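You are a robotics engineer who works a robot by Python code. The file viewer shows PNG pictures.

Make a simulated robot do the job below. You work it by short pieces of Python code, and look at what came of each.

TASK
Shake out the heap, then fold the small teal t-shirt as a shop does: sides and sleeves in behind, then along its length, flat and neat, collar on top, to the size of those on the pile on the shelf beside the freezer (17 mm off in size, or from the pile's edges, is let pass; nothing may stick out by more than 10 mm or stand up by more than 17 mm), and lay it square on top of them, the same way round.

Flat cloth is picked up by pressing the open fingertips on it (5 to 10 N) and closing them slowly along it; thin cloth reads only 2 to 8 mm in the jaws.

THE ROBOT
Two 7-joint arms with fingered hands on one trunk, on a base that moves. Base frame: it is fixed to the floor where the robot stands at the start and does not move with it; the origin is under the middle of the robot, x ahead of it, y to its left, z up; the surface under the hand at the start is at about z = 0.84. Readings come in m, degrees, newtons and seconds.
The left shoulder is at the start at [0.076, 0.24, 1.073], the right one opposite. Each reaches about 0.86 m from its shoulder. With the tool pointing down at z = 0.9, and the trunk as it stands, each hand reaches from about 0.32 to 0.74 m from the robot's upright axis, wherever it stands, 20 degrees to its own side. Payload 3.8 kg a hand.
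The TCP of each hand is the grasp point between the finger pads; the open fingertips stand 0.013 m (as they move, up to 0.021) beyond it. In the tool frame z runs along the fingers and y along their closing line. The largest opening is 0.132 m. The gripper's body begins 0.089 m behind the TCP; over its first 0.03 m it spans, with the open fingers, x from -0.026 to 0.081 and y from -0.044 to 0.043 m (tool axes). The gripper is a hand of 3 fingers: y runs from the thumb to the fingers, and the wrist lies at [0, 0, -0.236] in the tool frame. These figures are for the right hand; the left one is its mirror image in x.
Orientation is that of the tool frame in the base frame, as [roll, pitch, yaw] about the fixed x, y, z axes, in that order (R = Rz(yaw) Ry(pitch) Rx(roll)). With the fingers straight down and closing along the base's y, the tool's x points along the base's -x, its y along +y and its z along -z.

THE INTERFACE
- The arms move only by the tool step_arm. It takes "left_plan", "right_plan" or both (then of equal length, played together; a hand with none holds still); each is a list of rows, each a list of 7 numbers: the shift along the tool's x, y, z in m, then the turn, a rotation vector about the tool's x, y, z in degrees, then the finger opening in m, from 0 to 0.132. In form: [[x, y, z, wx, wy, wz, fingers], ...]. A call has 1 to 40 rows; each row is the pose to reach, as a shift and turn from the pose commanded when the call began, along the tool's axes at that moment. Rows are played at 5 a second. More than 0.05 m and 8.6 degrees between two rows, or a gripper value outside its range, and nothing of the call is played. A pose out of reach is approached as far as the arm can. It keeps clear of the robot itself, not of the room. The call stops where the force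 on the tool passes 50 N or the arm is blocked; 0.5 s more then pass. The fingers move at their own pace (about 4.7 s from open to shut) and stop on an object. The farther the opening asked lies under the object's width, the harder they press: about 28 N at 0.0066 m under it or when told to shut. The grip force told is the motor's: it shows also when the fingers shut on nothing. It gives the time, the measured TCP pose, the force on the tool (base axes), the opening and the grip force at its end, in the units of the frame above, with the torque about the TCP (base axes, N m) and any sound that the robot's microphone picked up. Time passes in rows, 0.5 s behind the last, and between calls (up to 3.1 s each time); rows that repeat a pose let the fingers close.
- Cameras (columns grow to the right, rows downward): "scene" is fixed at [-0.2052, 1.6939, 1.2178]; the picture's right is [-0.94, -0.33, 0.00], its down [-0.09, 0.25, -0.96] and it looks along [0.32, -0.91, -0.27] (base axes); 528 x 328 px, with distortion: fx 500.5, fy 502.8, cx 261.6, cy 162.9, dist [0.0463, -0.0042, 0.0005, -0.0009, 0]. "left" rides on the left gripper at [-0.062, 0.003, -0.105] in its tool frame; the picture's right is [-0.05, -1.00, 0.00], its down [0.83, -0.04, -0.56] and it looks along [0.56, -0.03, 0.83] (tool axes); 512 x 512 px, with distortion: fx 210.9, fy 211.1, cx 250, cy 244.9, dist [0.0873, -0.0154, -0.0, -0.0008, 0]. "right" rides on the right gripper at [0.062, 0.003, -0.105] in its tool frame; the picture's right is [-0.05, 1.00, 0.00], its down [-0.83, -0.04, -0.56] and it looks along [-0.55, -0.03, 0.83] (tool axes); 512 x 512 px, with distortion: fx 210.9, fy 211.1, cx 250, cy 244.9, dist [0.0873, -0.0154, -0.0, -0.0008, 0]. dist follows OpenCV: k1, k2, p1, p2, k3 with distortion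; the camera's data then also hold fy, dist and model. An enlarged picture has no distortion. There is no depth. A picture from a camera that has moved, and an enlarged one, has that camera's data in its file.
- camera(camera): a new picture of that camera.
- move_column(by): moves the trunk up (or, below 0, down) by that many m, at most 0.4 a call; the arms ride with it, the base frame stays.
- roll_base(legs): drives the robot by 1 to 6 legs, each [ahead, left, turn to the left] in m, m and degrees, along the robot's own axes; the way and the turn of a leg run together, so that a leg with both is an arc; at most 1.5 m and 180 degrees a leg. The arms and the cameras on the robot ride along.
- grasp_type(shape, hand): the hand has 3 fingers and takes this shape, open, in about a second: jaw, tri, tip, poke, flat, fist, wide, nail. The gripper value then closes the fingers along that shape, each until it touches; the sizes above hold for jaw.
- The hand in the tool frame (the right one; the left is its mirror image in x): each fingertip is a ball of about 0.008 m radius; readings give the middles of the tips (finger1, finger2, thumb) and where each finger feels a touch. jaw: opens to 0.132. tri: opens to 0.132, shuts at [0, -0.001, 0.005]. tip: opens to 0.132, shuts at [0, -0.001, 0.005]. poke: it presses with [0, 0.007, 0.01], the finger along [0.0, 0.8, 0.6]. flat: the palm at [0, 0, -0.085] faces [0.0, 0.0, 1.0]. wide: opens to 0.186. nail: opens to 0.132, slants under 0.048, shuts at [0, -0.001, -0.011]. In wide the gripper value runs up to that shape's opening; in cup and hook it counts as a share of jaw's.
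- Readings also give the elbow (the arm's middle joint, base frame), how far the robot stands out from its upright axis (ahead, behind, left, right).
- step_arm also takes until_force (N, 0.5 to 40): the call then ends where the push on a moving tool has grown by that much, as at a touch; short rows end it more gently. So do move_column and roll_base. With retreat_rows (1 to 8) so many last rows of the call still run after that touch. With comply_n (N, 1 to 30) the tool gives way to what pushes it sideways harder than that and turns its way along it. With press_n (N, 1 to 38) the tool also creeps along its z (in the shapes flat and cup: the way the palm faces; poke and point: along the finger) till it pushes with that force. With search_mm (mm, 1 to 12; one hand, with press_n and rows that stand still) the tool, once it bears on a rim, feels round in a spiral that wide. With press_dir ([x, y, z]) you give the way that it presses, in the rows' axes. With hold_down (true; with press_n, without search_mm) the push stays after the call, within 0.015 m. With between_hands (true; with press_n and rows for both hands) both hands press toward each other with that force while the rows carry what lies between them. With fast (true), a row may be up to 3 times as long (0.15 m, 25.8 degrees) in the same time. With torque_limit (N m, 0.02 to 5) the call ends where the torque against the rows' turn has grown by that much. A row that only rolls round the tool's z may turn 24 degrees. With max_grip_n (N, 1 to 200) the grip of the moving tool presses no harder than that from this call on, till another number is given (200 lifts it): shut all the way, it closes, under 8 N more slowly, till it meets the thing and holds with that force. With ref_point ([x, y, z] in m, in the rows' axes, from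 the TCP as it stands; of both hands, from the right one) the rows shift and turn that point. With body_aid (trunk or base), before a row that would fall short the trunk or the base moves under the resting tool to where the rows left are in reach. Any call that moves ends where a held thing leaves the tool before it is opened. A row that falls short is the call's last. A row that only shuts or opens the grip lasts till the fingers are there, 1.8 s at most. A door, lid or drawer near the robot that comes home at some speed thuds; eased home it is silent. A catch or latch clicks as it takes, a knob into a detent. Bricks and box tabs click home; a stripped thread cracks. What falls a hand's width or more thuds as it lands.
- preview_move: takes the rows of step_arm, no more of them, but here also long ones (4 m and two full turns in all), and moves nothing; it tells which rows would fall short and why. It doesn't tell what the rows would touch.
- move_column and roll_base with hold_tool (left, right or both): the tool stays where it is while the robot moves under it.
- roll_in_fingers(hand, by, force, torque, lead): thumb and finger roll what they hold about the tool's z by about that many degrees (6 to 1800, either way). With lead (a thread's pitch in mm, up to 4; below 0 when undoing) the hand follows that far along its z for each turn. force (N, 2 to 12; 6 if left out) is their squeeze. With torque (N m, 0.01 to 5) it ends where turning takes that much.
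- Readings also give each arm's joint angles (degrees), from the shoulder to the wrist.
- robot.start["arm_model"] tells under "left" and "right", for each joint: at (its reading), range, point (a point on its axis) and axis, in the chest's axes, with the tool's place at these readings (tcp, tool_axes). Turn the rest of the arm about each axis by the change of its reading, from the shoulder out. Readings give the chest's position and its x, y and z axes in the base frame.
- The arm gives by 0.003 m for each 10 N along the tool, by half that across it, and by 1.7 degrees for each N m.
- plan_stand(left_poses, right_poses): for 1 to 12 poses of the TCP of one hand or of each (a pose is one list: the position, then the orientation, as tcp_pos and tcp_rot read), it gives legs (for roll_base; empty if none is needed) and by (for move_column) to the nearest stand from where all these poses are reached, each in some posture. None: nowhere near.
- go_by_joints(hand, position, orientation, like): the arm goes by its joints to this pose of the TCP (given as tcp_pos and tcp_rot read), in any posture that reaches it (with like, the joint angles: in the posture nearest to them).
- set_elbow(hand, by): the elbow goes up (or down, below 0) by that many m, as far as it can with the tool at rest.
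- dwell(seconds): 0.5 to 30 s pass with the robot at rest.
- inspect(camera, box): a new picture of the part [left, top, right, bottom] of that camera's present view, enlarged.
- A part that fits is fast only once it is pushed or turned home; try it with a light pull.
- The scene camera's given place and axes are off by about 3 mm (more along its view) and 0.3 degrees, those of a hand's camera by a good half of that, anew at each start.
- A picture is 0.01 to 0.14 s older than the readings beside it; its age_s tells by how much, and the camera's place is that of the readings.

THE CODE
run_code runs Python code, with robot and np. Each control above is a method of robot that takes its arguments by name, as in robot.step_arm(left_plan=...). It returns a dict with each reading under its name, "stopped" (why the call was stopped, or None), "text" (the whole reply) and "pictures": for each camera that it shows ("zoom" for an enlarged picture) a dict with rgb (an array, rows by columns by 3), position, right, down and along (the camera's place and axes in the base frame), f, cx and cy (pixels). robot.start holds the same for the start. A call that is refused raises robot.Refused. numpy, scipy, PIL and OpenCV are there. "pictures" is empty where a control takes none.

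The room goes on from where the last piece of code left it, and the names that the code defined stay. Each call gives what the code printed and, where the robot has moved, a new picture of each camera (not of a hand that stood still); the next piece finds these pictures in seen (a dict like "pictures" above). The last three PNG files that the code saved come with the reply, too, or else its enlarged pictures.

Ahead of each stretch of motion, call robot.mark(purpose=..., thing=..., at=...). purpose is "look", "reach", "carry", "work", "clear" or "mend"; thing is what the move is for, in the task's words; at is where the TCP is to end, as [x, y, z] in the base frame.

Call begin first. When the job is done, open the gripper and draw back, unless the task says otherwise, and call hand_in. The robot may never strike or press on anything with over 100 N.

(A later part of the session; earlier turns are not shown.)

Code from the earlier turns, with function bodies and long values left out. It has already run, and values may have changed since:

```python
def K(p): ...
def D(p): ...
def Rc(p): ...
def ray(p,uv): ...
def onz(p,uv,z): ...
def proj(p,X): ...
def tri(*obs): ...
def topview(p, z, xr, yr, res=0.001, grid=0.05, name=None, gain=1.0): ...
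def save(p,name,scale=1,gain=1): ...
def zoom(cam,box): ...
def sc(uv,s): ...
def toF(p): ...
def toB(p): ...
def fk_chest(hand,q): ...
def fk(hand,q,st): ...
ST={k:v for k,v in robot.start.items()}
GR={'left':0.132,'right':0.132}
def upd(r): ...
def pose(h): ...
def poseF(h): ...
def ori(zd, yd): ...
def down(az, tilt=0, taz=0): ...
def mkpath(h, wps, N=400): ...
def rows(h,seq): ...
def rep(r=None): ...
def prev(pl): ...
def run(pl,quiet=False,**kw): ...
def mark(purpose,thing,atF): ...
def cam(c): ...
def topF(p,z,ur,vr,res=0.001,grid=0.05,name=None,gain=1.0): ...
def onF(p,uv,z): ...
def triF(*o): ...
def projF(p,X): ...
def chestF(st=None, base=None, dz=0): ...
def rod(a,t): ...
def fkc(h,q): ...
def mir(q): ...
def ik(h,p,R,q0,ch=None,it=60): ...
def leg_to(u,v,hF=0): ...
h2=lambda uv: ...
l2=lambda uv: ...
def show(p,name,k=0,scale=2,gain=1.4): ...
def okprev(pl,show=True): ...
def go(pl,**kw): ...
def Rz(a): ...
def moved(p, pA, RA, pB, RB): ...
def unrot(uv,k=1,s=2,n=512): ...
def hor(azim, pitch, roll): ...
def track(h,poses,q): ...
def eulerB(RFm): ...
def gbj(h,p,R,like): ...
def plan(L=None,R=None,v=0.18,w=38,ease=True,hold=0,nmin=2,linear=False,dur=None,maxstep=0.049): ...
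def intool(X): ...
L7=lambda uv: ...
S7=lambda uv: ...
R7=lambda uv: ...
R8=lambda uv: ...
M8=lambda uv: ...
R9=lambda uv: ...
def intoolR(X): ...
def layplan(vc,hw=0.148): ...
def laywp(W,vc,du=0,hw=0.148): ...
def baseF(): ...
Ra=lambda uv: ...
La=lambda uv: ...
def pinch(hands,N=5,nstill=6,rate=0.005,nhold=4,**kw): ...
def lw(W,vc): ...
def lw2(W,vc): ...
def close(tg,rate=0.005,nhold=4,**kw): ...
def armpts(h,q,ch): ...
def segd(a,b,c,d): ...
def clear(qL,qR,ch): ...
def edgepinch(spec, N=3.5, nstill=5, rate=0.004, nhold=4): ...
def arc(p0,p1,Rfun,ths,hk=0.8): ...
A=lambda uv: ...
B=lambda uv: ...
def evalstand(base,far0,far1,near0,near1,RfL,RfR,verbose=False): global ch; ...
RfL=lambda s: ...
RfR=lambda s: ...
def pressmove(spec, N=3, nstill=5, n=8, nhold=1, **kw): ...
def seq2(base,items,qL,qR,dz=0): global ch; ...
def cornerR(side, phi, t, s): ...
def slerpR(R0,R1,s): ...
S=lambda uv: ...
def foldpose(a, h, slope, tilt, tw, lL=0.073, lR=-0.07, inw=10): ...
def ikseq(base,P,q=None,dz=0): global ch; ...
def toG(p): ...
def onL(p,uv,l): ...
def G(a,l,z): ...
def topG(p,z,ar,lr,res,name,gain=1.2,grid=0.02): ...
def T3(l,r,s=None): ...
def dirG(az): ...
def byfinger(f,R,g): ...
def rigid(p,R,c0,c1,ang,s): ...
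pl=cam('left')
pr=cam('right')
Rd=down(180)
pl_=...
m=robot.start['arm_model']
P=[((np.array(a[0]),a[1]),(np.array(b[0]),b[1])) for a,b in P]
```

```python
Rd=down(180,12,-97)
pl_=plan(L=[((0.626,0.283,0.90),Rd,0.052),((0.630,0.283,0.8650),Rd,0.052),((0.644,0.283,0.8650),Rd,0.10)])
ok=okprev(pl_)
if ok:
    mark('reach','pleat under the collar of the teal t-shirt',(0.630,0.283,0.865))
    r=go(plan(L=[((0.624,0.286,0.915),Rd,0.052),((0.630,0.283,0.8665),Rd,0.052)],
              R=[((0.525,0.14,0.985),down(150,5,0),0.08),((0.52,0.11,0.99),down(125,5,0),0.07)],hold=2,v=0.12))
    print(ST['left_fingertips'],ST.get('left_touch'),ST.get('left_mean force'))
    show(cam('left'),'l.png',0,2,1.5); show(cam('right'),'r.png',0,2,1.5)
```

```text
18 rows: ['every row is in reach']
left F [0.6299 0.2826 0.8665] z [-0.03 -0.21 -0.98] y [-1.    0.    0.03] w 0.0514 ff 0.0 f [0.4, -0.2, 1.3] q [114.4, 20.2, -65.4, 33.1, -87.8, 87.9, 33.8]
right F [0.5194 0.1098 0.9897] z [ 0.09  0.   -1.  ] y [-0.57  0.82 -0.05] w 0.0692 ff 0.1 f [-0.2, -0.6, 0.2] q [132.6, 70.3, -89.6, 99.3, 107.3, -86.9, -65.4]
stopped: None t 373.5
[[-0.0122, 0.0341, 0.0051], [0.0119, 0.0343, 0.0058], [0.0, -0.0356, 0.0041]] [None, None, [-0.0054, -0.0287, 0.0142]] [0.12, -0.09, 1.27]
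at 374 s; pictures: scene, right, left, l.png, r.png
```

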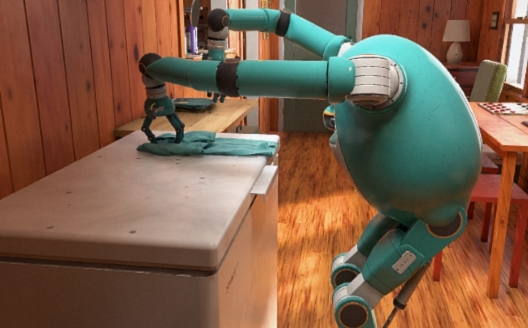

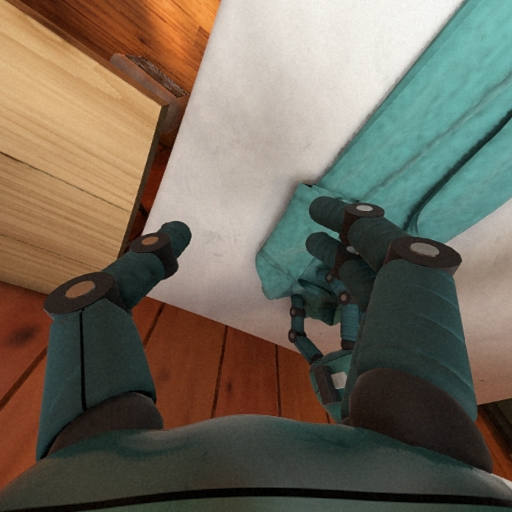

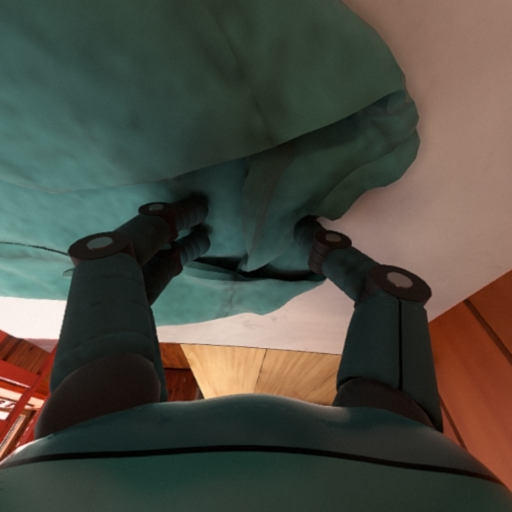

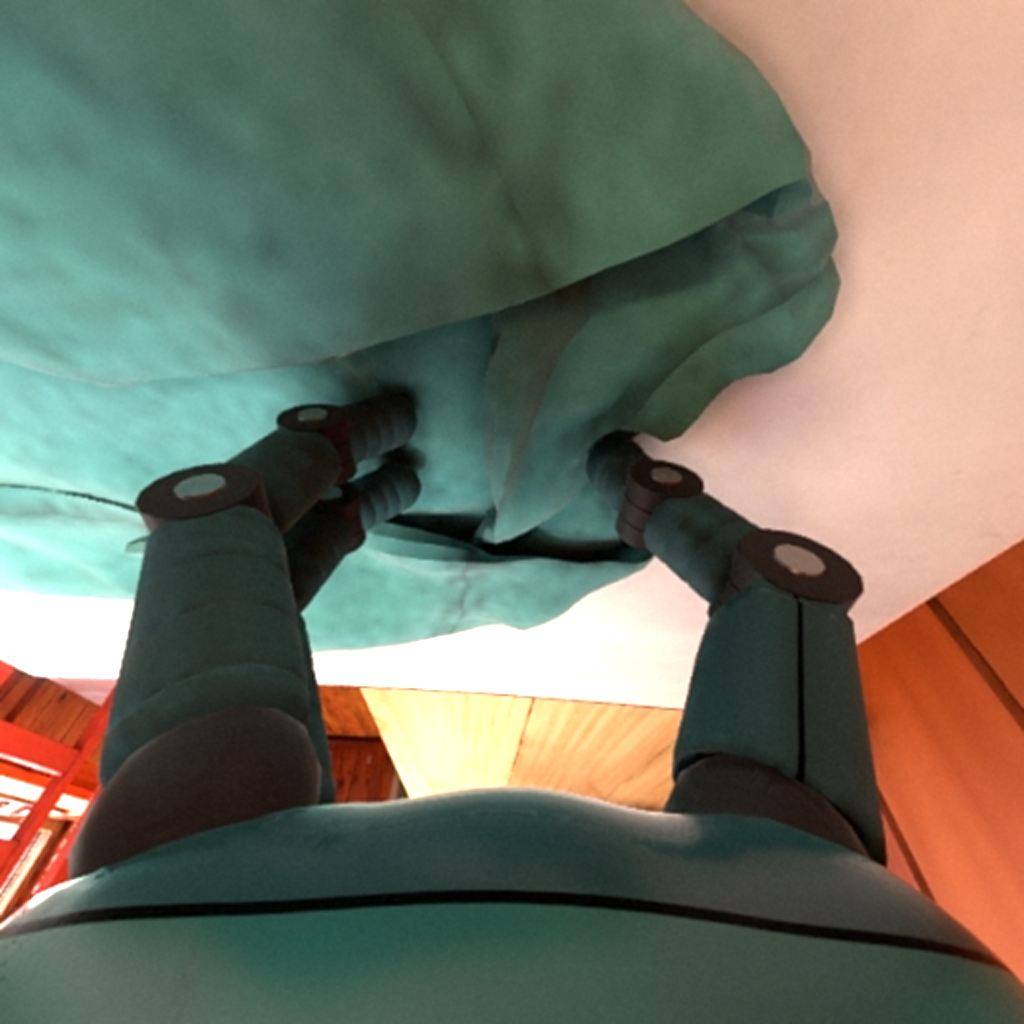

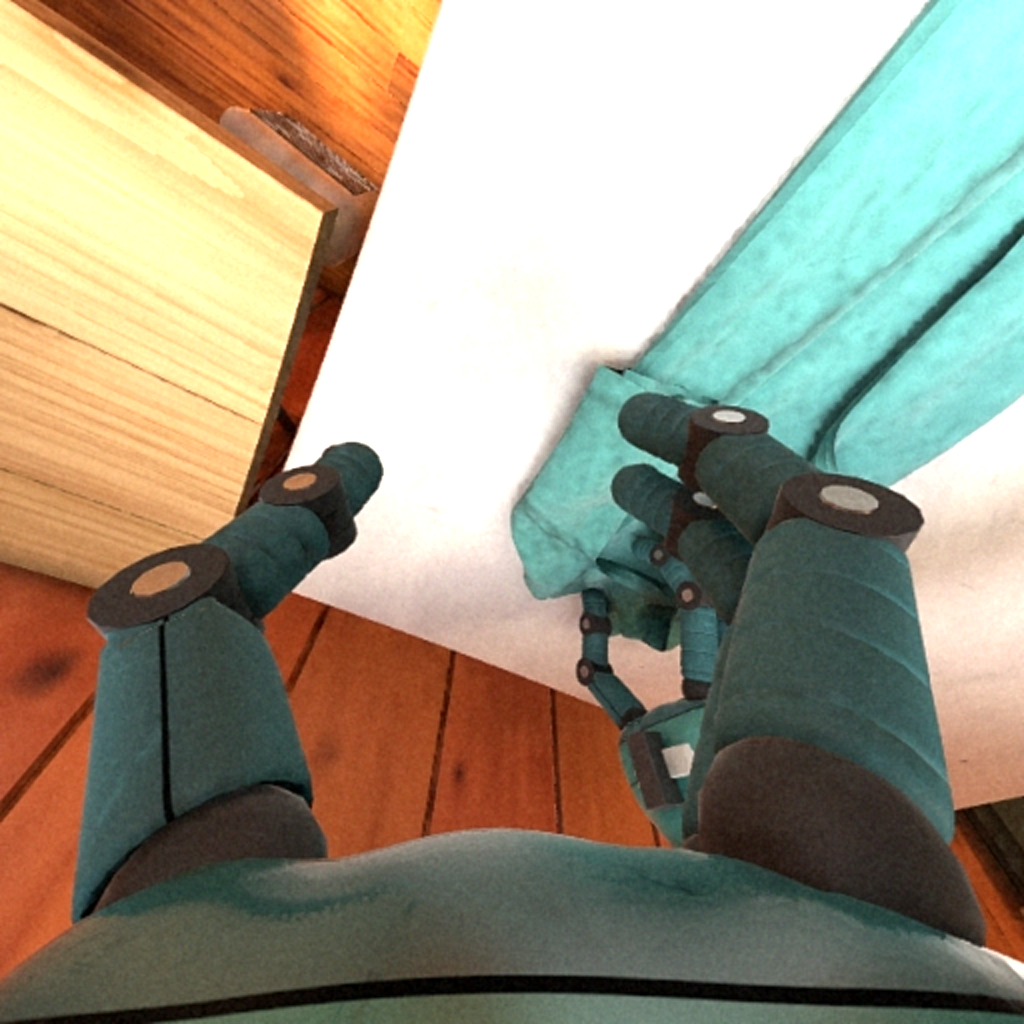

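```python
mark('work','pleat under the collar of the teal t-shirt',(0.644,0.283,0.8645))
pl_=plan(L=[((0.630,0.283,0.8640),Rd,0.052),((0.644,0.283,0.8640),Rd,0.10)],dur=[0.4,2.4],linear=True,ease=False,hold=3)
print(len(pl_['left']))
r=go(pl_)
print(r['left_fingertips'],r.get('left_touch'),r.get('left_mean force'))
show(cam('left'),'l.png',0,2,1.5)
ps=cam('scene'); c=projF(ps,np.array([0.52,0.27,0.86]))
show(zoom('scene',[int(c[0]-90),int(c[1]-56),int(c[0]+90),int(c[1]+56)]),'s.png',0,2,1.3)
```

```text
17
left F [0.6431 0.2835 0.865 ] z [-0.02 -0.21 -0.98] y [-1.    0.    0.02] w 0.101 ff 0.1 f [0.6, 0.3, 3.6] q [117.4, 11.7, -63.0, 13.5, -90.1, 88.1, 23.1]
right F [0.5194 0.1101 0.9896] z [ 0.09  0.   -1.  ] y [-0.57  0.82 -0.05] w 0.0692 ff 0.1 f [0.2, -0.7, 0.6] q [132.3, 70.2, -89.7, 99.3, 107.2, -86.6, -65.5]
stopped: None t 377.4
[[-0.0118, 0.0579, 0.005], [0.0123, 0.0581, 0.0054], [0.0005, -0.0606, 0.0045]] None [-0.18, 0.25, 3.76]
at 377 s; pictures: scene, left, l.png, s.png
```

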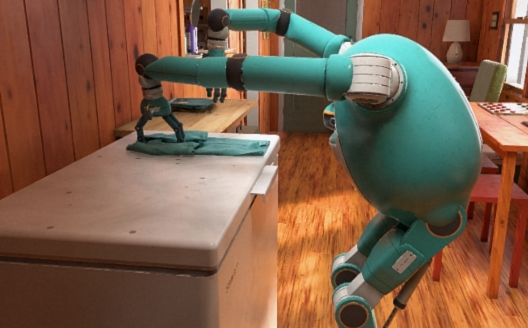

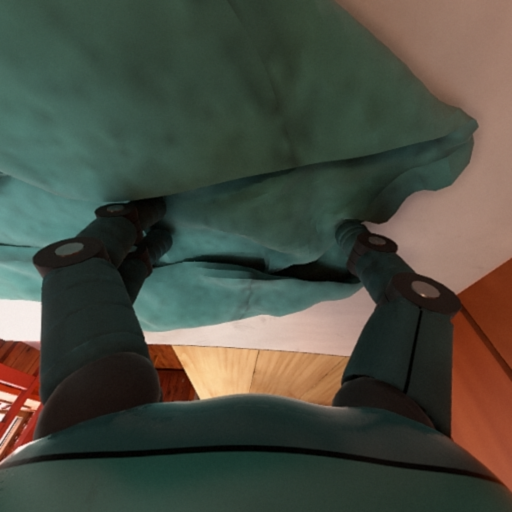

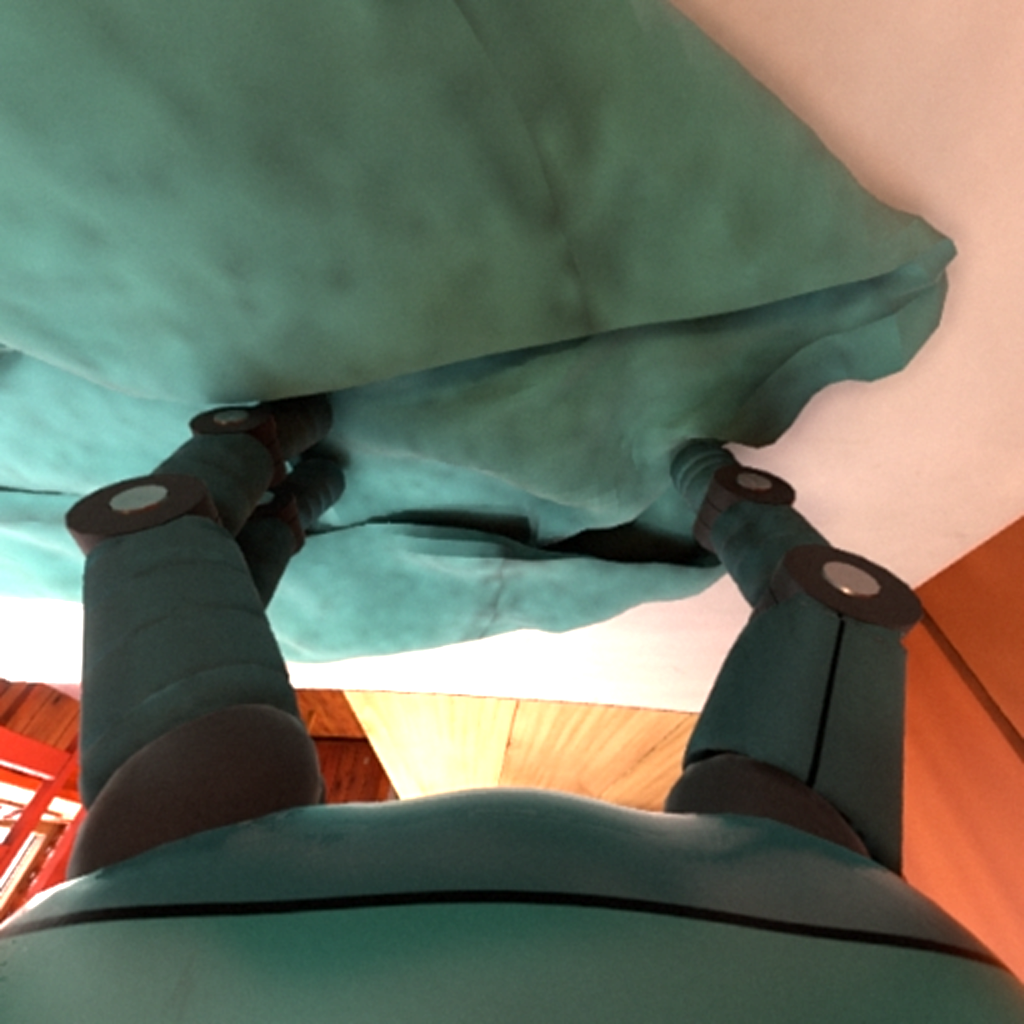

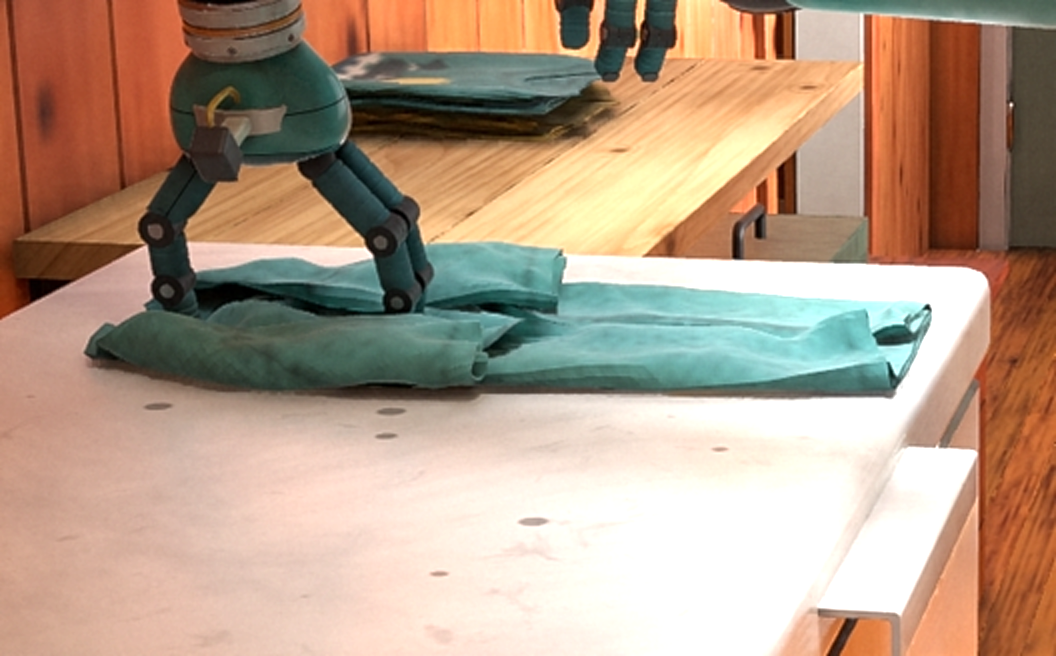

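```python
mark('reach','left sleeve of the teal t-shirt',(0.57,0.31,0.87))
r=go(plan(L=[((0.638,0.276,0.895),Rd,0.09),((0.60,0.30,0.965),down(150,8,0),0.075),((0.585,0.32,0.985),down(115,8,0),0.065)],hold=1))
pl=cam('left'); pr=cam('right')
topF(pl,0.858,(0.28,0.80),(0.03,0.55),name='tl.png',gain=1.2)
topF(pr,0.858,(0.28,0.80),(0.03,0.55),name='tr.png',gain=1.2)
show(pl,'l.png',0,2,1.5)
```

```text
14 rows: ['left hand would fall short: row 1, 2 (row 1: the arm is stretched; short by 0.006 m and 0.0 degrees; another posture of the arm reaches the last pose; with body_aid the robot looks for a place from which the rows are in reach)']
Traceback (most recent call last):
  File "code173", line 2, in <module>
    r=go(plan(L=[((0.638,0.276,0.895),Rd,0.09),((0.60,0.30,0.965),down(150,8,0),0.075),((0.585,0.32,0.985),down(115,8,0),0.065)],hold=1))
  File "code24", line 10, in go
    if not okprev(pl,False): raise RuntimeError('not in reach')
                             ^^^^^^^^^^^^^^^^^^^^^^^^^^^^^^^^^^
RuntimeError: not in reach
at 377 s; pictures: scene
```

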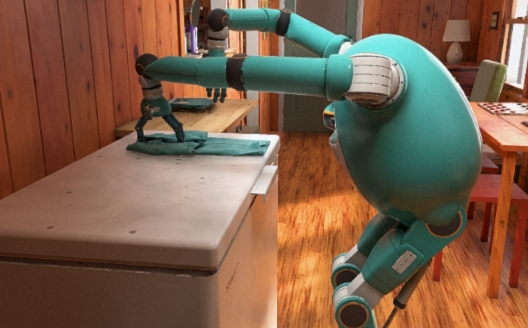

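```python
for cand in [down(180,14,-75),down(180,16,-60),down(180,18,-45)]:
    pl_=plan(L=[((0.640,0.283,0.892),cand,0.095),((0.605,0.30,0.96),down(150,10,-20),0.075),((0.585,0.32,0.985),down(115,8,0),0.065)],hold=1)
    if okprev(pl_): break
r=go(pl_)
pl=cam('left'); pr=cam('right')
topF(pl,0.858,(0.28,0.80),(0.03,0.55),name='tl.png',gain=1.2)
topF(pr,0.858,(0.28,0.80),(0.03,0.55),name='tr.png',gain=1.2)
show(pl,'l.png',0,2,1.5)
```

```text
13 rows: ['every row is in reach']
left F [0.5877 0.3193 0.9847] z [ 0.13 -0.   -0.99] y [-0.42  0.91 -0.06] w 0.0655 ff 0.2 f [0.1, -0.1, 0.9] q [123.4, 35.6, -69.5, 65.5, -89.5, 96.7, -11.1]
right F [0.5197 0.1099 0.99  ] z [ 0.09  0.   -1.  ] y [-0.57  0.82 -0.05] w 0.0692 ff 0.0 f [0.0, -0.5, 0.5] q [132.5, 70.2, -89.6, 99.2, 107.3, -86.8, -65.6]
stopped: None t 380.1
at 380 s; pictures: scene, left, tl.png, tr.png, l.png
```

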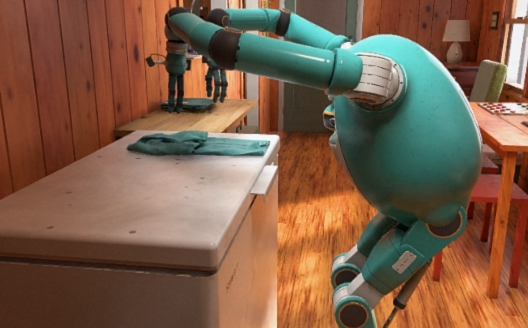

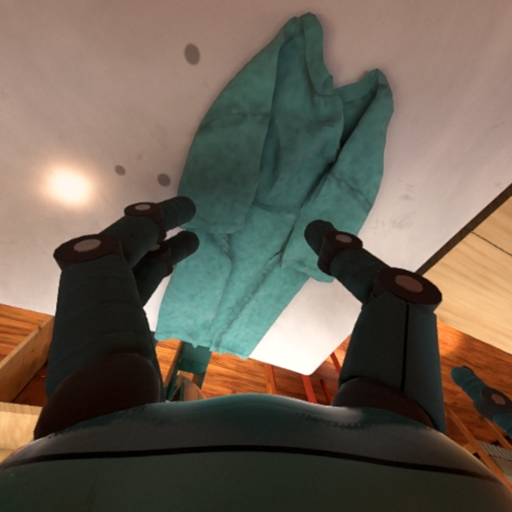

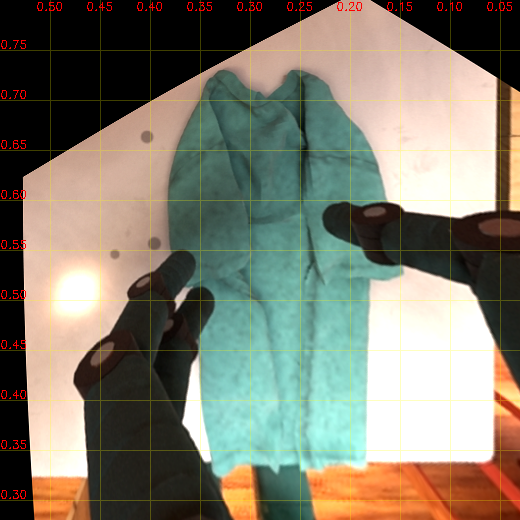

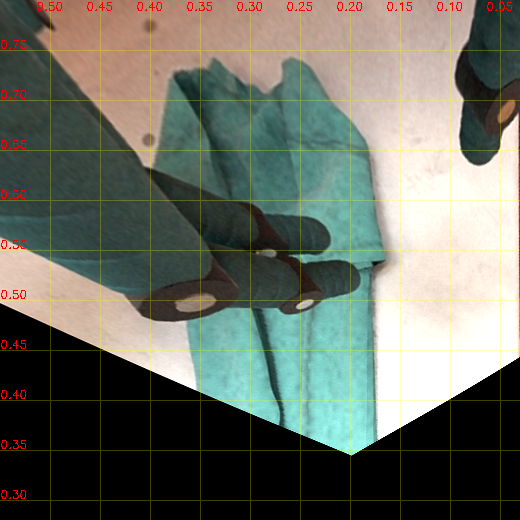

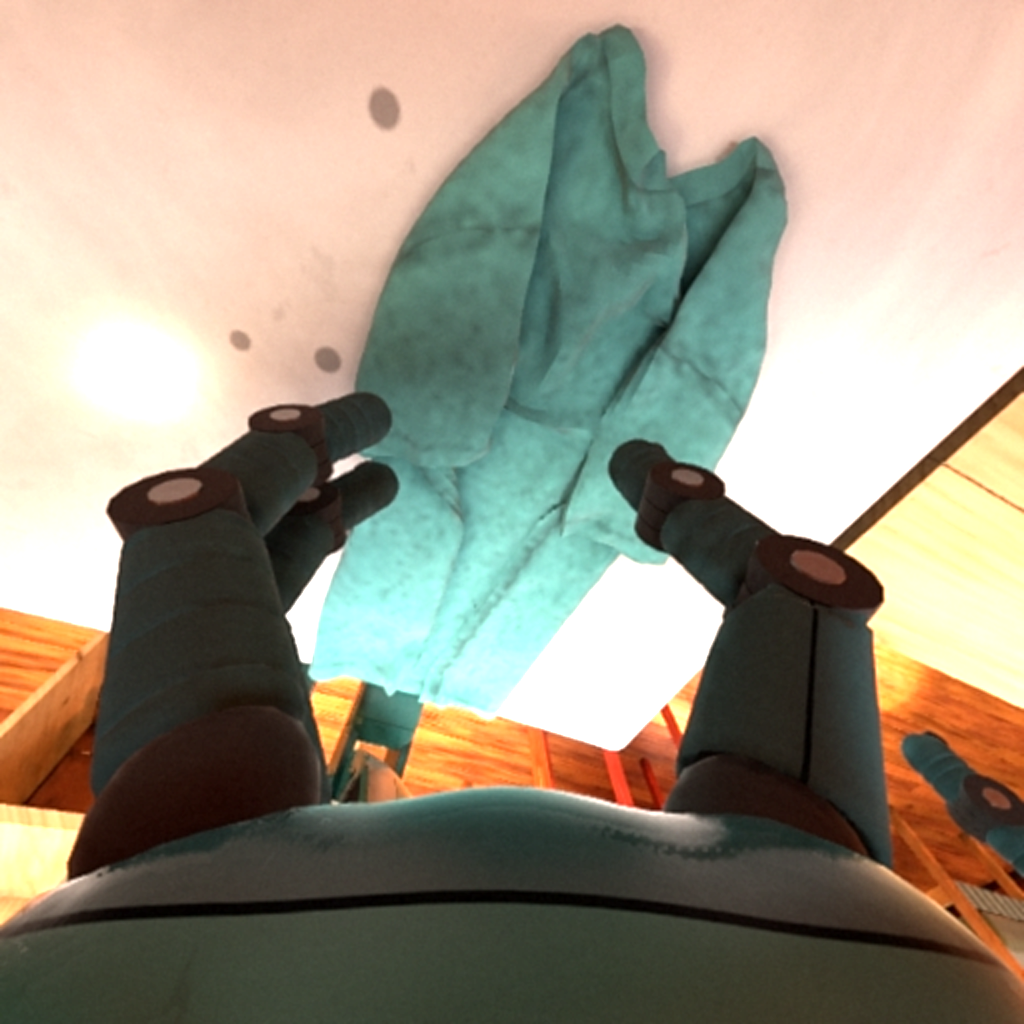

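```python
zl=zoom('left',[170,90,370,290]); show(zl,'zl.png',0,2,1.6)
c=projF(ps,np.array([0.60,0.29,0.865]))
zs=zoom('scene',[int(c[0]-50),int(c[1]-31),int(c[0]+50),int(c[1]+31)]); show(zs,'zs.png',0,2,1.4)
c=projF(pr,np.array([0.58,0.29,0.865])); print(c)
zr=zoom('right',[int(c[0]-70),int(c[1]-70),int(c[0]+70),int(c[1]+70)]); show(zr,'zr.png',0,2,1.6)
```

```text
[338.461  269.4628]
at 380 s; pictures: zl.png, zs.png, zr.png
```

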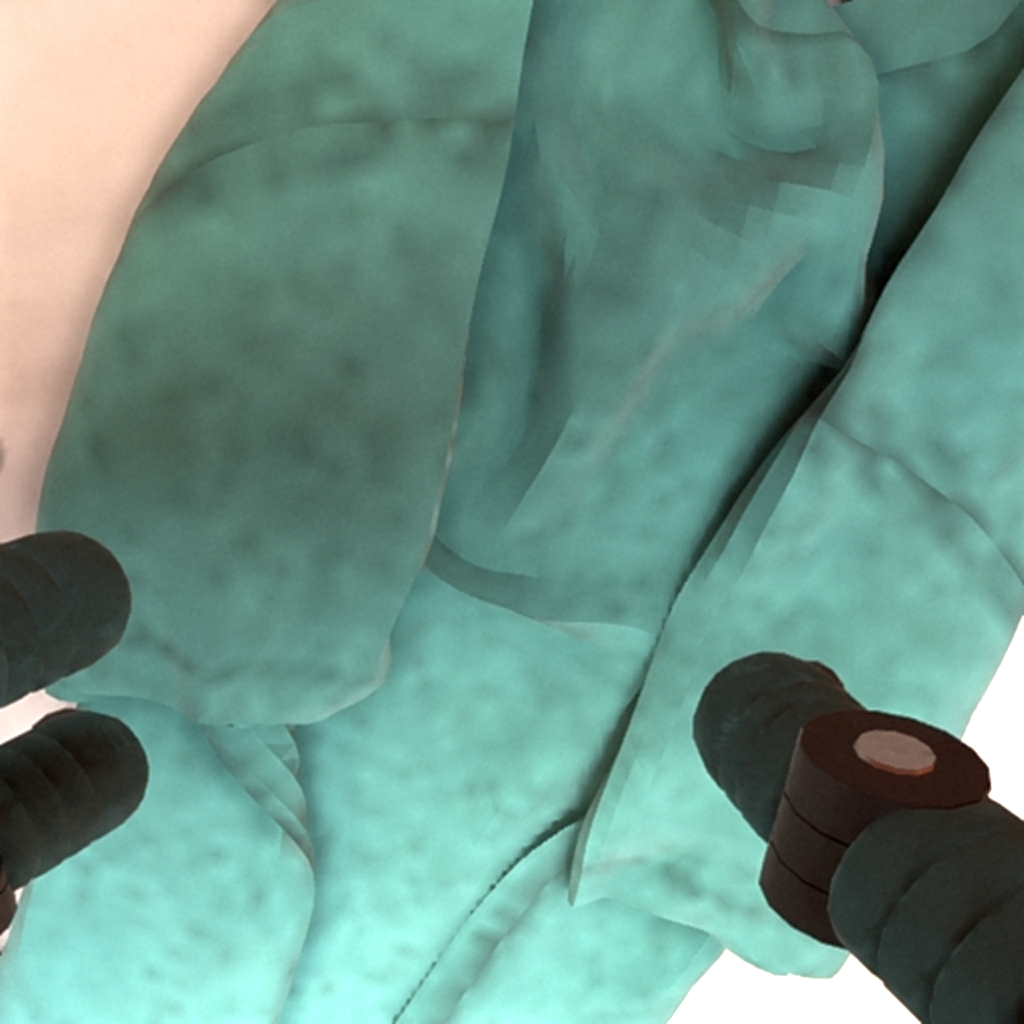

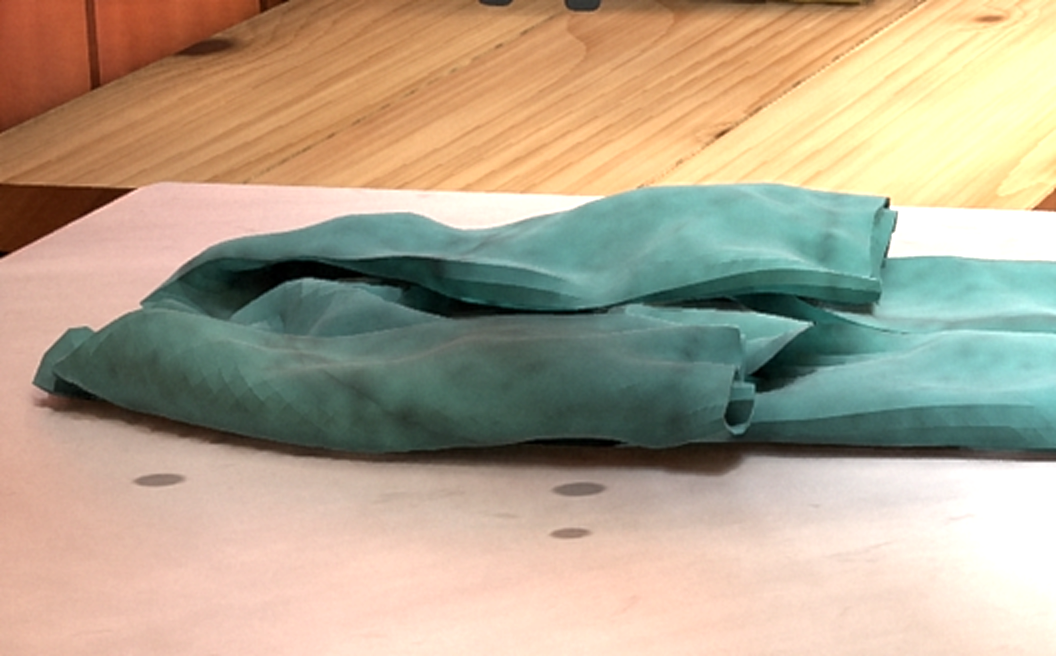

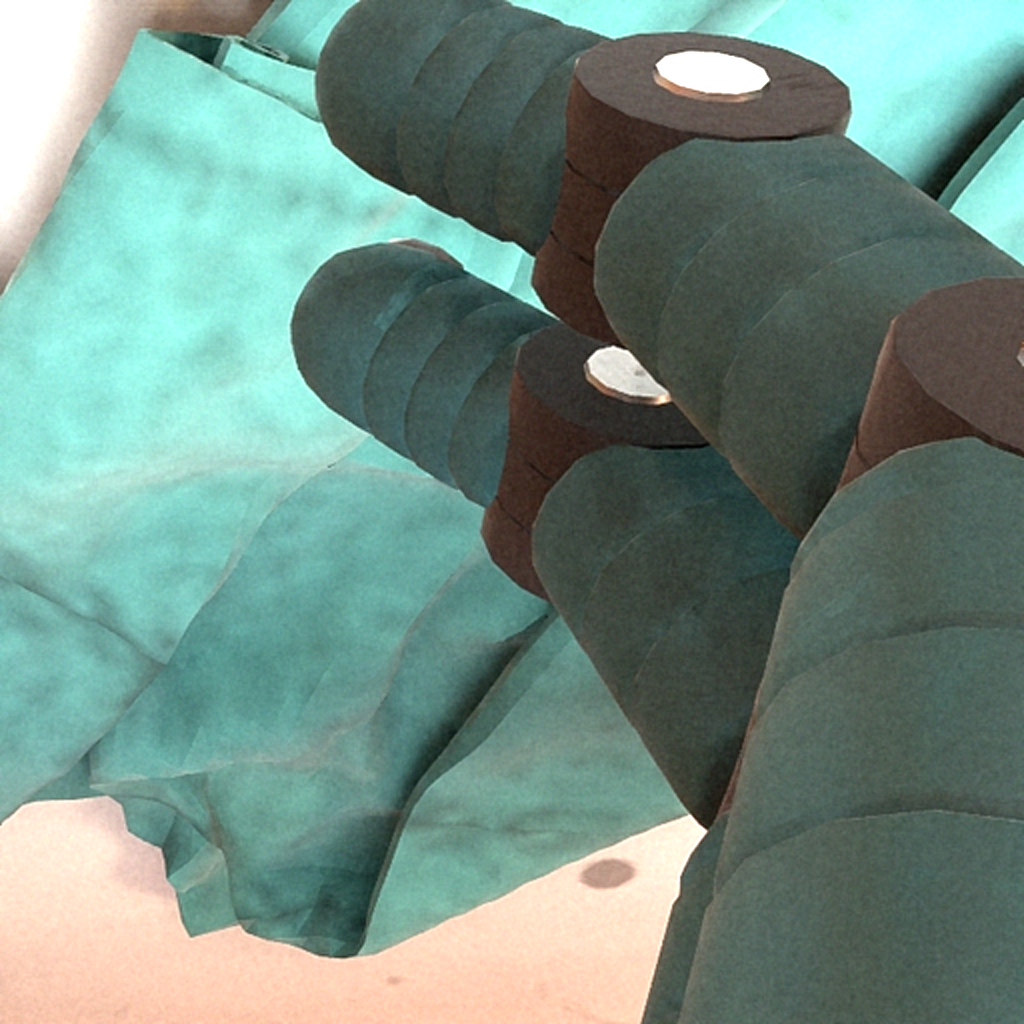

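```python
for a in [(320,722),(385,680),(300,724)]:
    print('Lcuff',a,triF((zl,S(a)),(zs,S((812,322)))))
print('Rcuff',triF((zl,S((572,903))),(zs,S((880,300)))))
print('R armhole/top seam',triF((zl,S((815,415))),(zr,S((165,662)))))
print('L armhole/top seam',triF((zl,S((513,122))),(zr,S((410,815)))))
print('R seam mid', triF((zl,S((660,632))),(zs,S((600,307)))))
for uv in [(430,560),(450,460),(405,605),(385,680),(320,722)]:
    print(uv,[np.round(onF(zl,S(uv),z),3) for z in (0.862,0.872)])
print('ridge',onF(zl,S((550,620)),0.856), 'flap edge L',onF(zl,S((310,870)),0.862),'flap R',onF(zl,S((520,860)),0.858))
```

```text
Lcuff (320, 722) (array([0.5257, 0.3025, 0.8696]), [0.0123, 0.0123])
Lcuff (385, 680) (array([0.5345, 0.2908, 0.8648]), [0.0176, 0.0176])
Lcuff (300, 724) (array([0.5241, 0.3067, 0.8707]), [0.0119, 0.0119])
Rcuff (array([0.5168, 0.2269, 0.8635]), [0.0016, 0.0016])
R armhole/top seam (array([0.6431, 0.2498, 0.8764]), [0.0011, 0.0011])
L armhole/top seam (array([0.6566, 0.3279, 0.8742]), [0.0007, 0.0007])
R seam mid (array([0.5913, 0.2498, 0.8656]), [0.0022, 0.0022])
(430, 560) [array([0.58 , 0.301, 0.862]), array([0.582, 0.304, 0.872])]
(450, 460) [array([0.6  , 0.308, 0.862]), array([0.602, 0.309, 0.872])]
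(405, 605) [array([0.569, 0.302, 0.862]), array([0.571, 0.304, 0.872])]
(385, 680) [array([0.551, 0.298, 0.862]), array([0.554, 0.3  , 0.872])]
(320, 722) [array([0.535, 0.306, 0.862]), array([0.539, 0.308, 0.872])]
ridge [0.5787 0.2691 0.856 ] flap edge L [0.4981 0.2914 0.862 ] flap R [0.5212 0.2439 0.858 ]
at 380 s; pictures: none, as the robot has not moved
```

```python
RL=down(195,35,15); RR=down(170,33,-5)
mark('reach','cuffs of the teal t-shirt',(0.53,0.315,0.875))
r=go(plan(L=[((0.53,0.325,0.975),down(160,20,5),0.055),((0.485,0.315,0.925),RL,0.045)],
          R=[((0.50,0.13,0.975),down(150,20,0),0.055),((0.48,0.15,0.935),RR,0.045)],hold=1))
pl=cam('left'); pr=cam('right')
show(pl,'l.png',0,2,1.5); show(pr,'r.png',0,2,1.3)
```

```text
left F [0.4841 0.3159 0.9242] z [ 0.56  0.15 -0.82] y [-0.79 -0.21 -0.58] w 0.0459 ff 0.1 f [-0.6, -0.4, 0.6] q [116.9, 40.7, -75.2, 116.2, -117.1, 101.2, 110.1]
right F [0.4797 0.1503 0.935 ] z [ 0.54 -0.05 -0.84] y [-0.83  0.16 -0.54] w 0.0455 ff 0.0 f [0.5, -0.7, 0.3] q [130.8, 68.9, -93.8, 132.4, 70.8, -79.9, -71.6]
stopped: None t 383.3
at 383 s; pictures: scene, right, left, l.png, r.png
```

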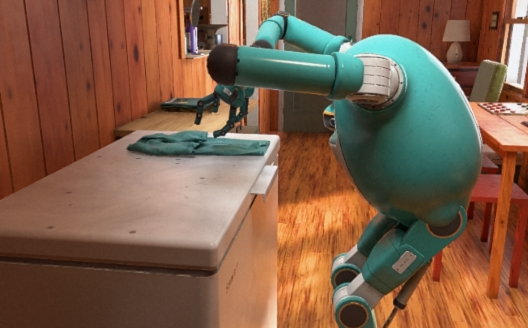

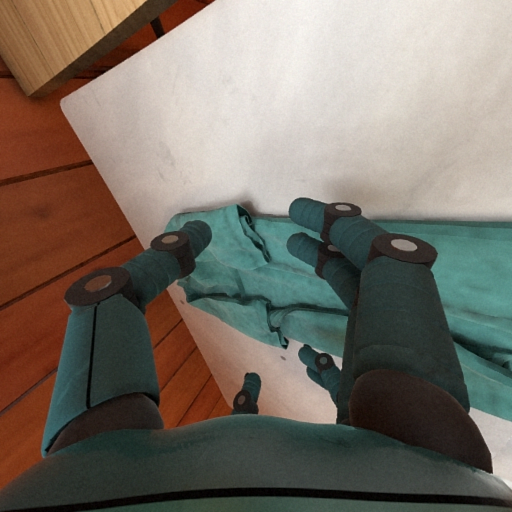

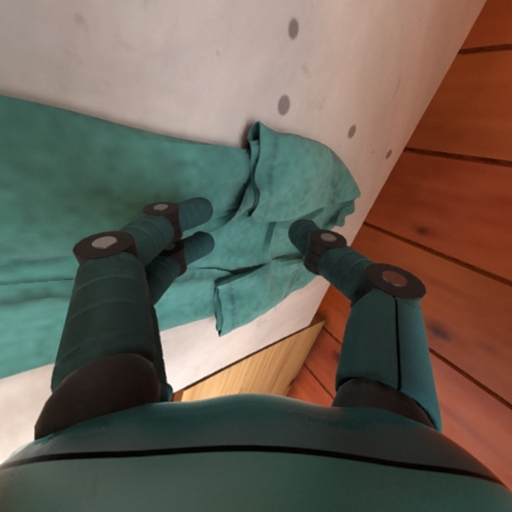

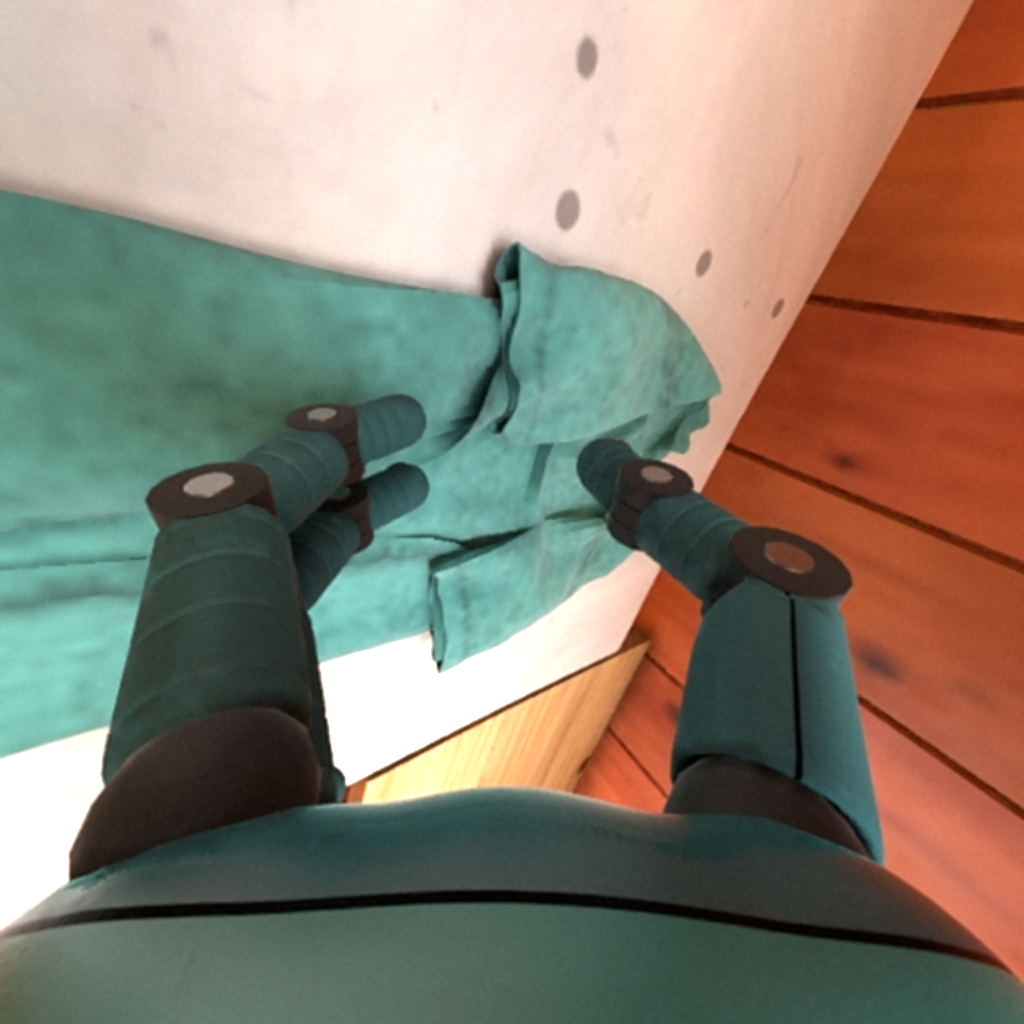

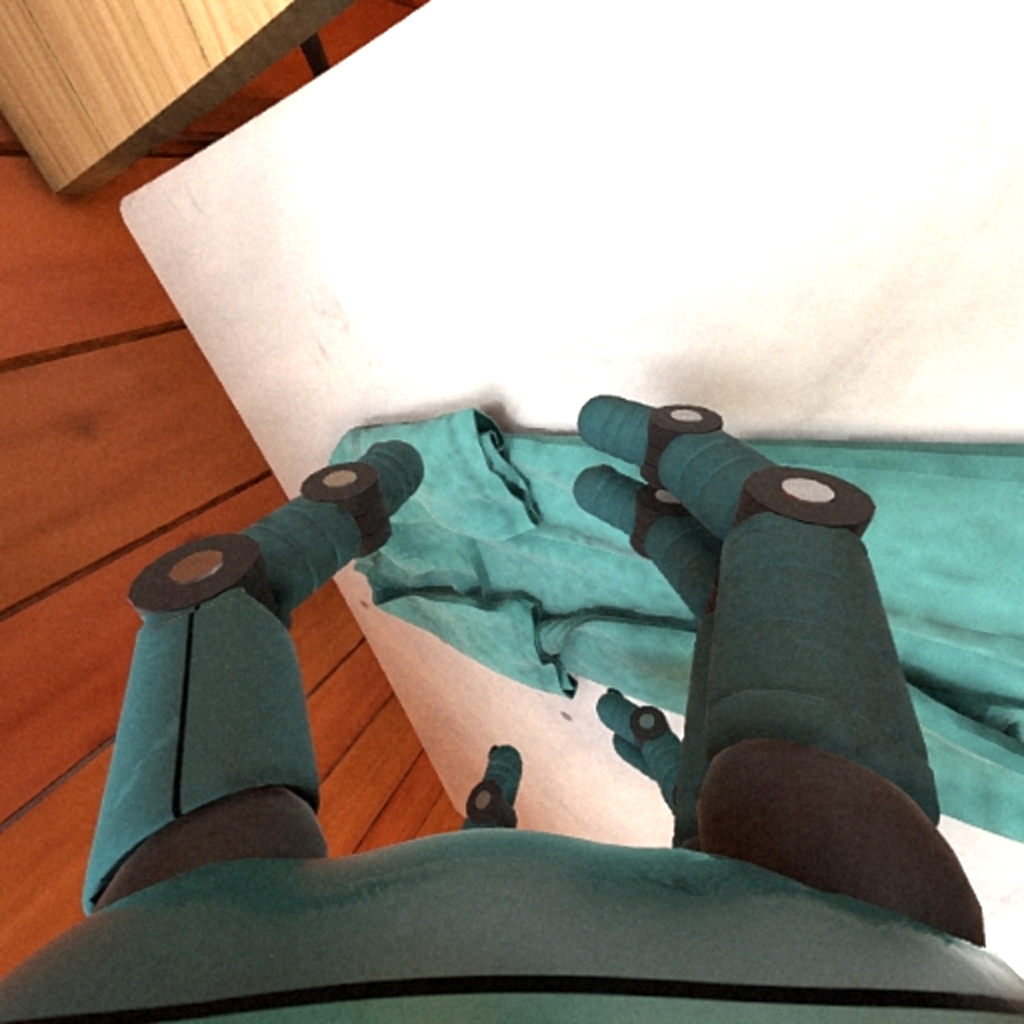

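```python
zl2=zoom('left',[190,110,320,240]); show(zl2,'zl.png',0,2,1.6)
zr2=zoom('right',[180,190,340,350]); show(zr2,'zr.png',0,2,1.4)
print('Lcorner',triF((pl,S((500,432))),(pr,S((540,603)))), triF((pl,S((500,432))),(zs,S((812,322)))), triF((pl,S((500,432))),(zl,S((300,724)))))
print('Rcorner',triF((pl,S((432,560))),(pr,S((538,520)))), triF((zl,S((572,903))),(pr,S((538,520)))))
print('Louter',triF((pl,S((517,243))),(pr,S((572,697)))),'Router',triF((pl,S((440,671))),(pr,S((474,409)))))
```

```text
Lcorner (array([0.5351, 0.3024, 0.8611]), [0.0014, 0.0014]) (array([0.515 , 0.3101, 0.88  ]), [0.0041, 0.0041]) (array([0.5331, 0.3073, 0.8654]), [0.0035, 0.0035])
Rcorner (array([0.5187, 0.2301, 0.8613]), [0.0023, 0.0023]) (array([0.519 , 0.2284, 0.8646]), [0.0001, 0.0001])
Louter (array([0.5153, 0.3753, 0.87  ]), [0.0017, 0.0017]) Router (array([0.5324, 0.1592, 0.8752]), [0.0017, 0.0017])
at 383 s; pictures: zl.png, zr.png
```

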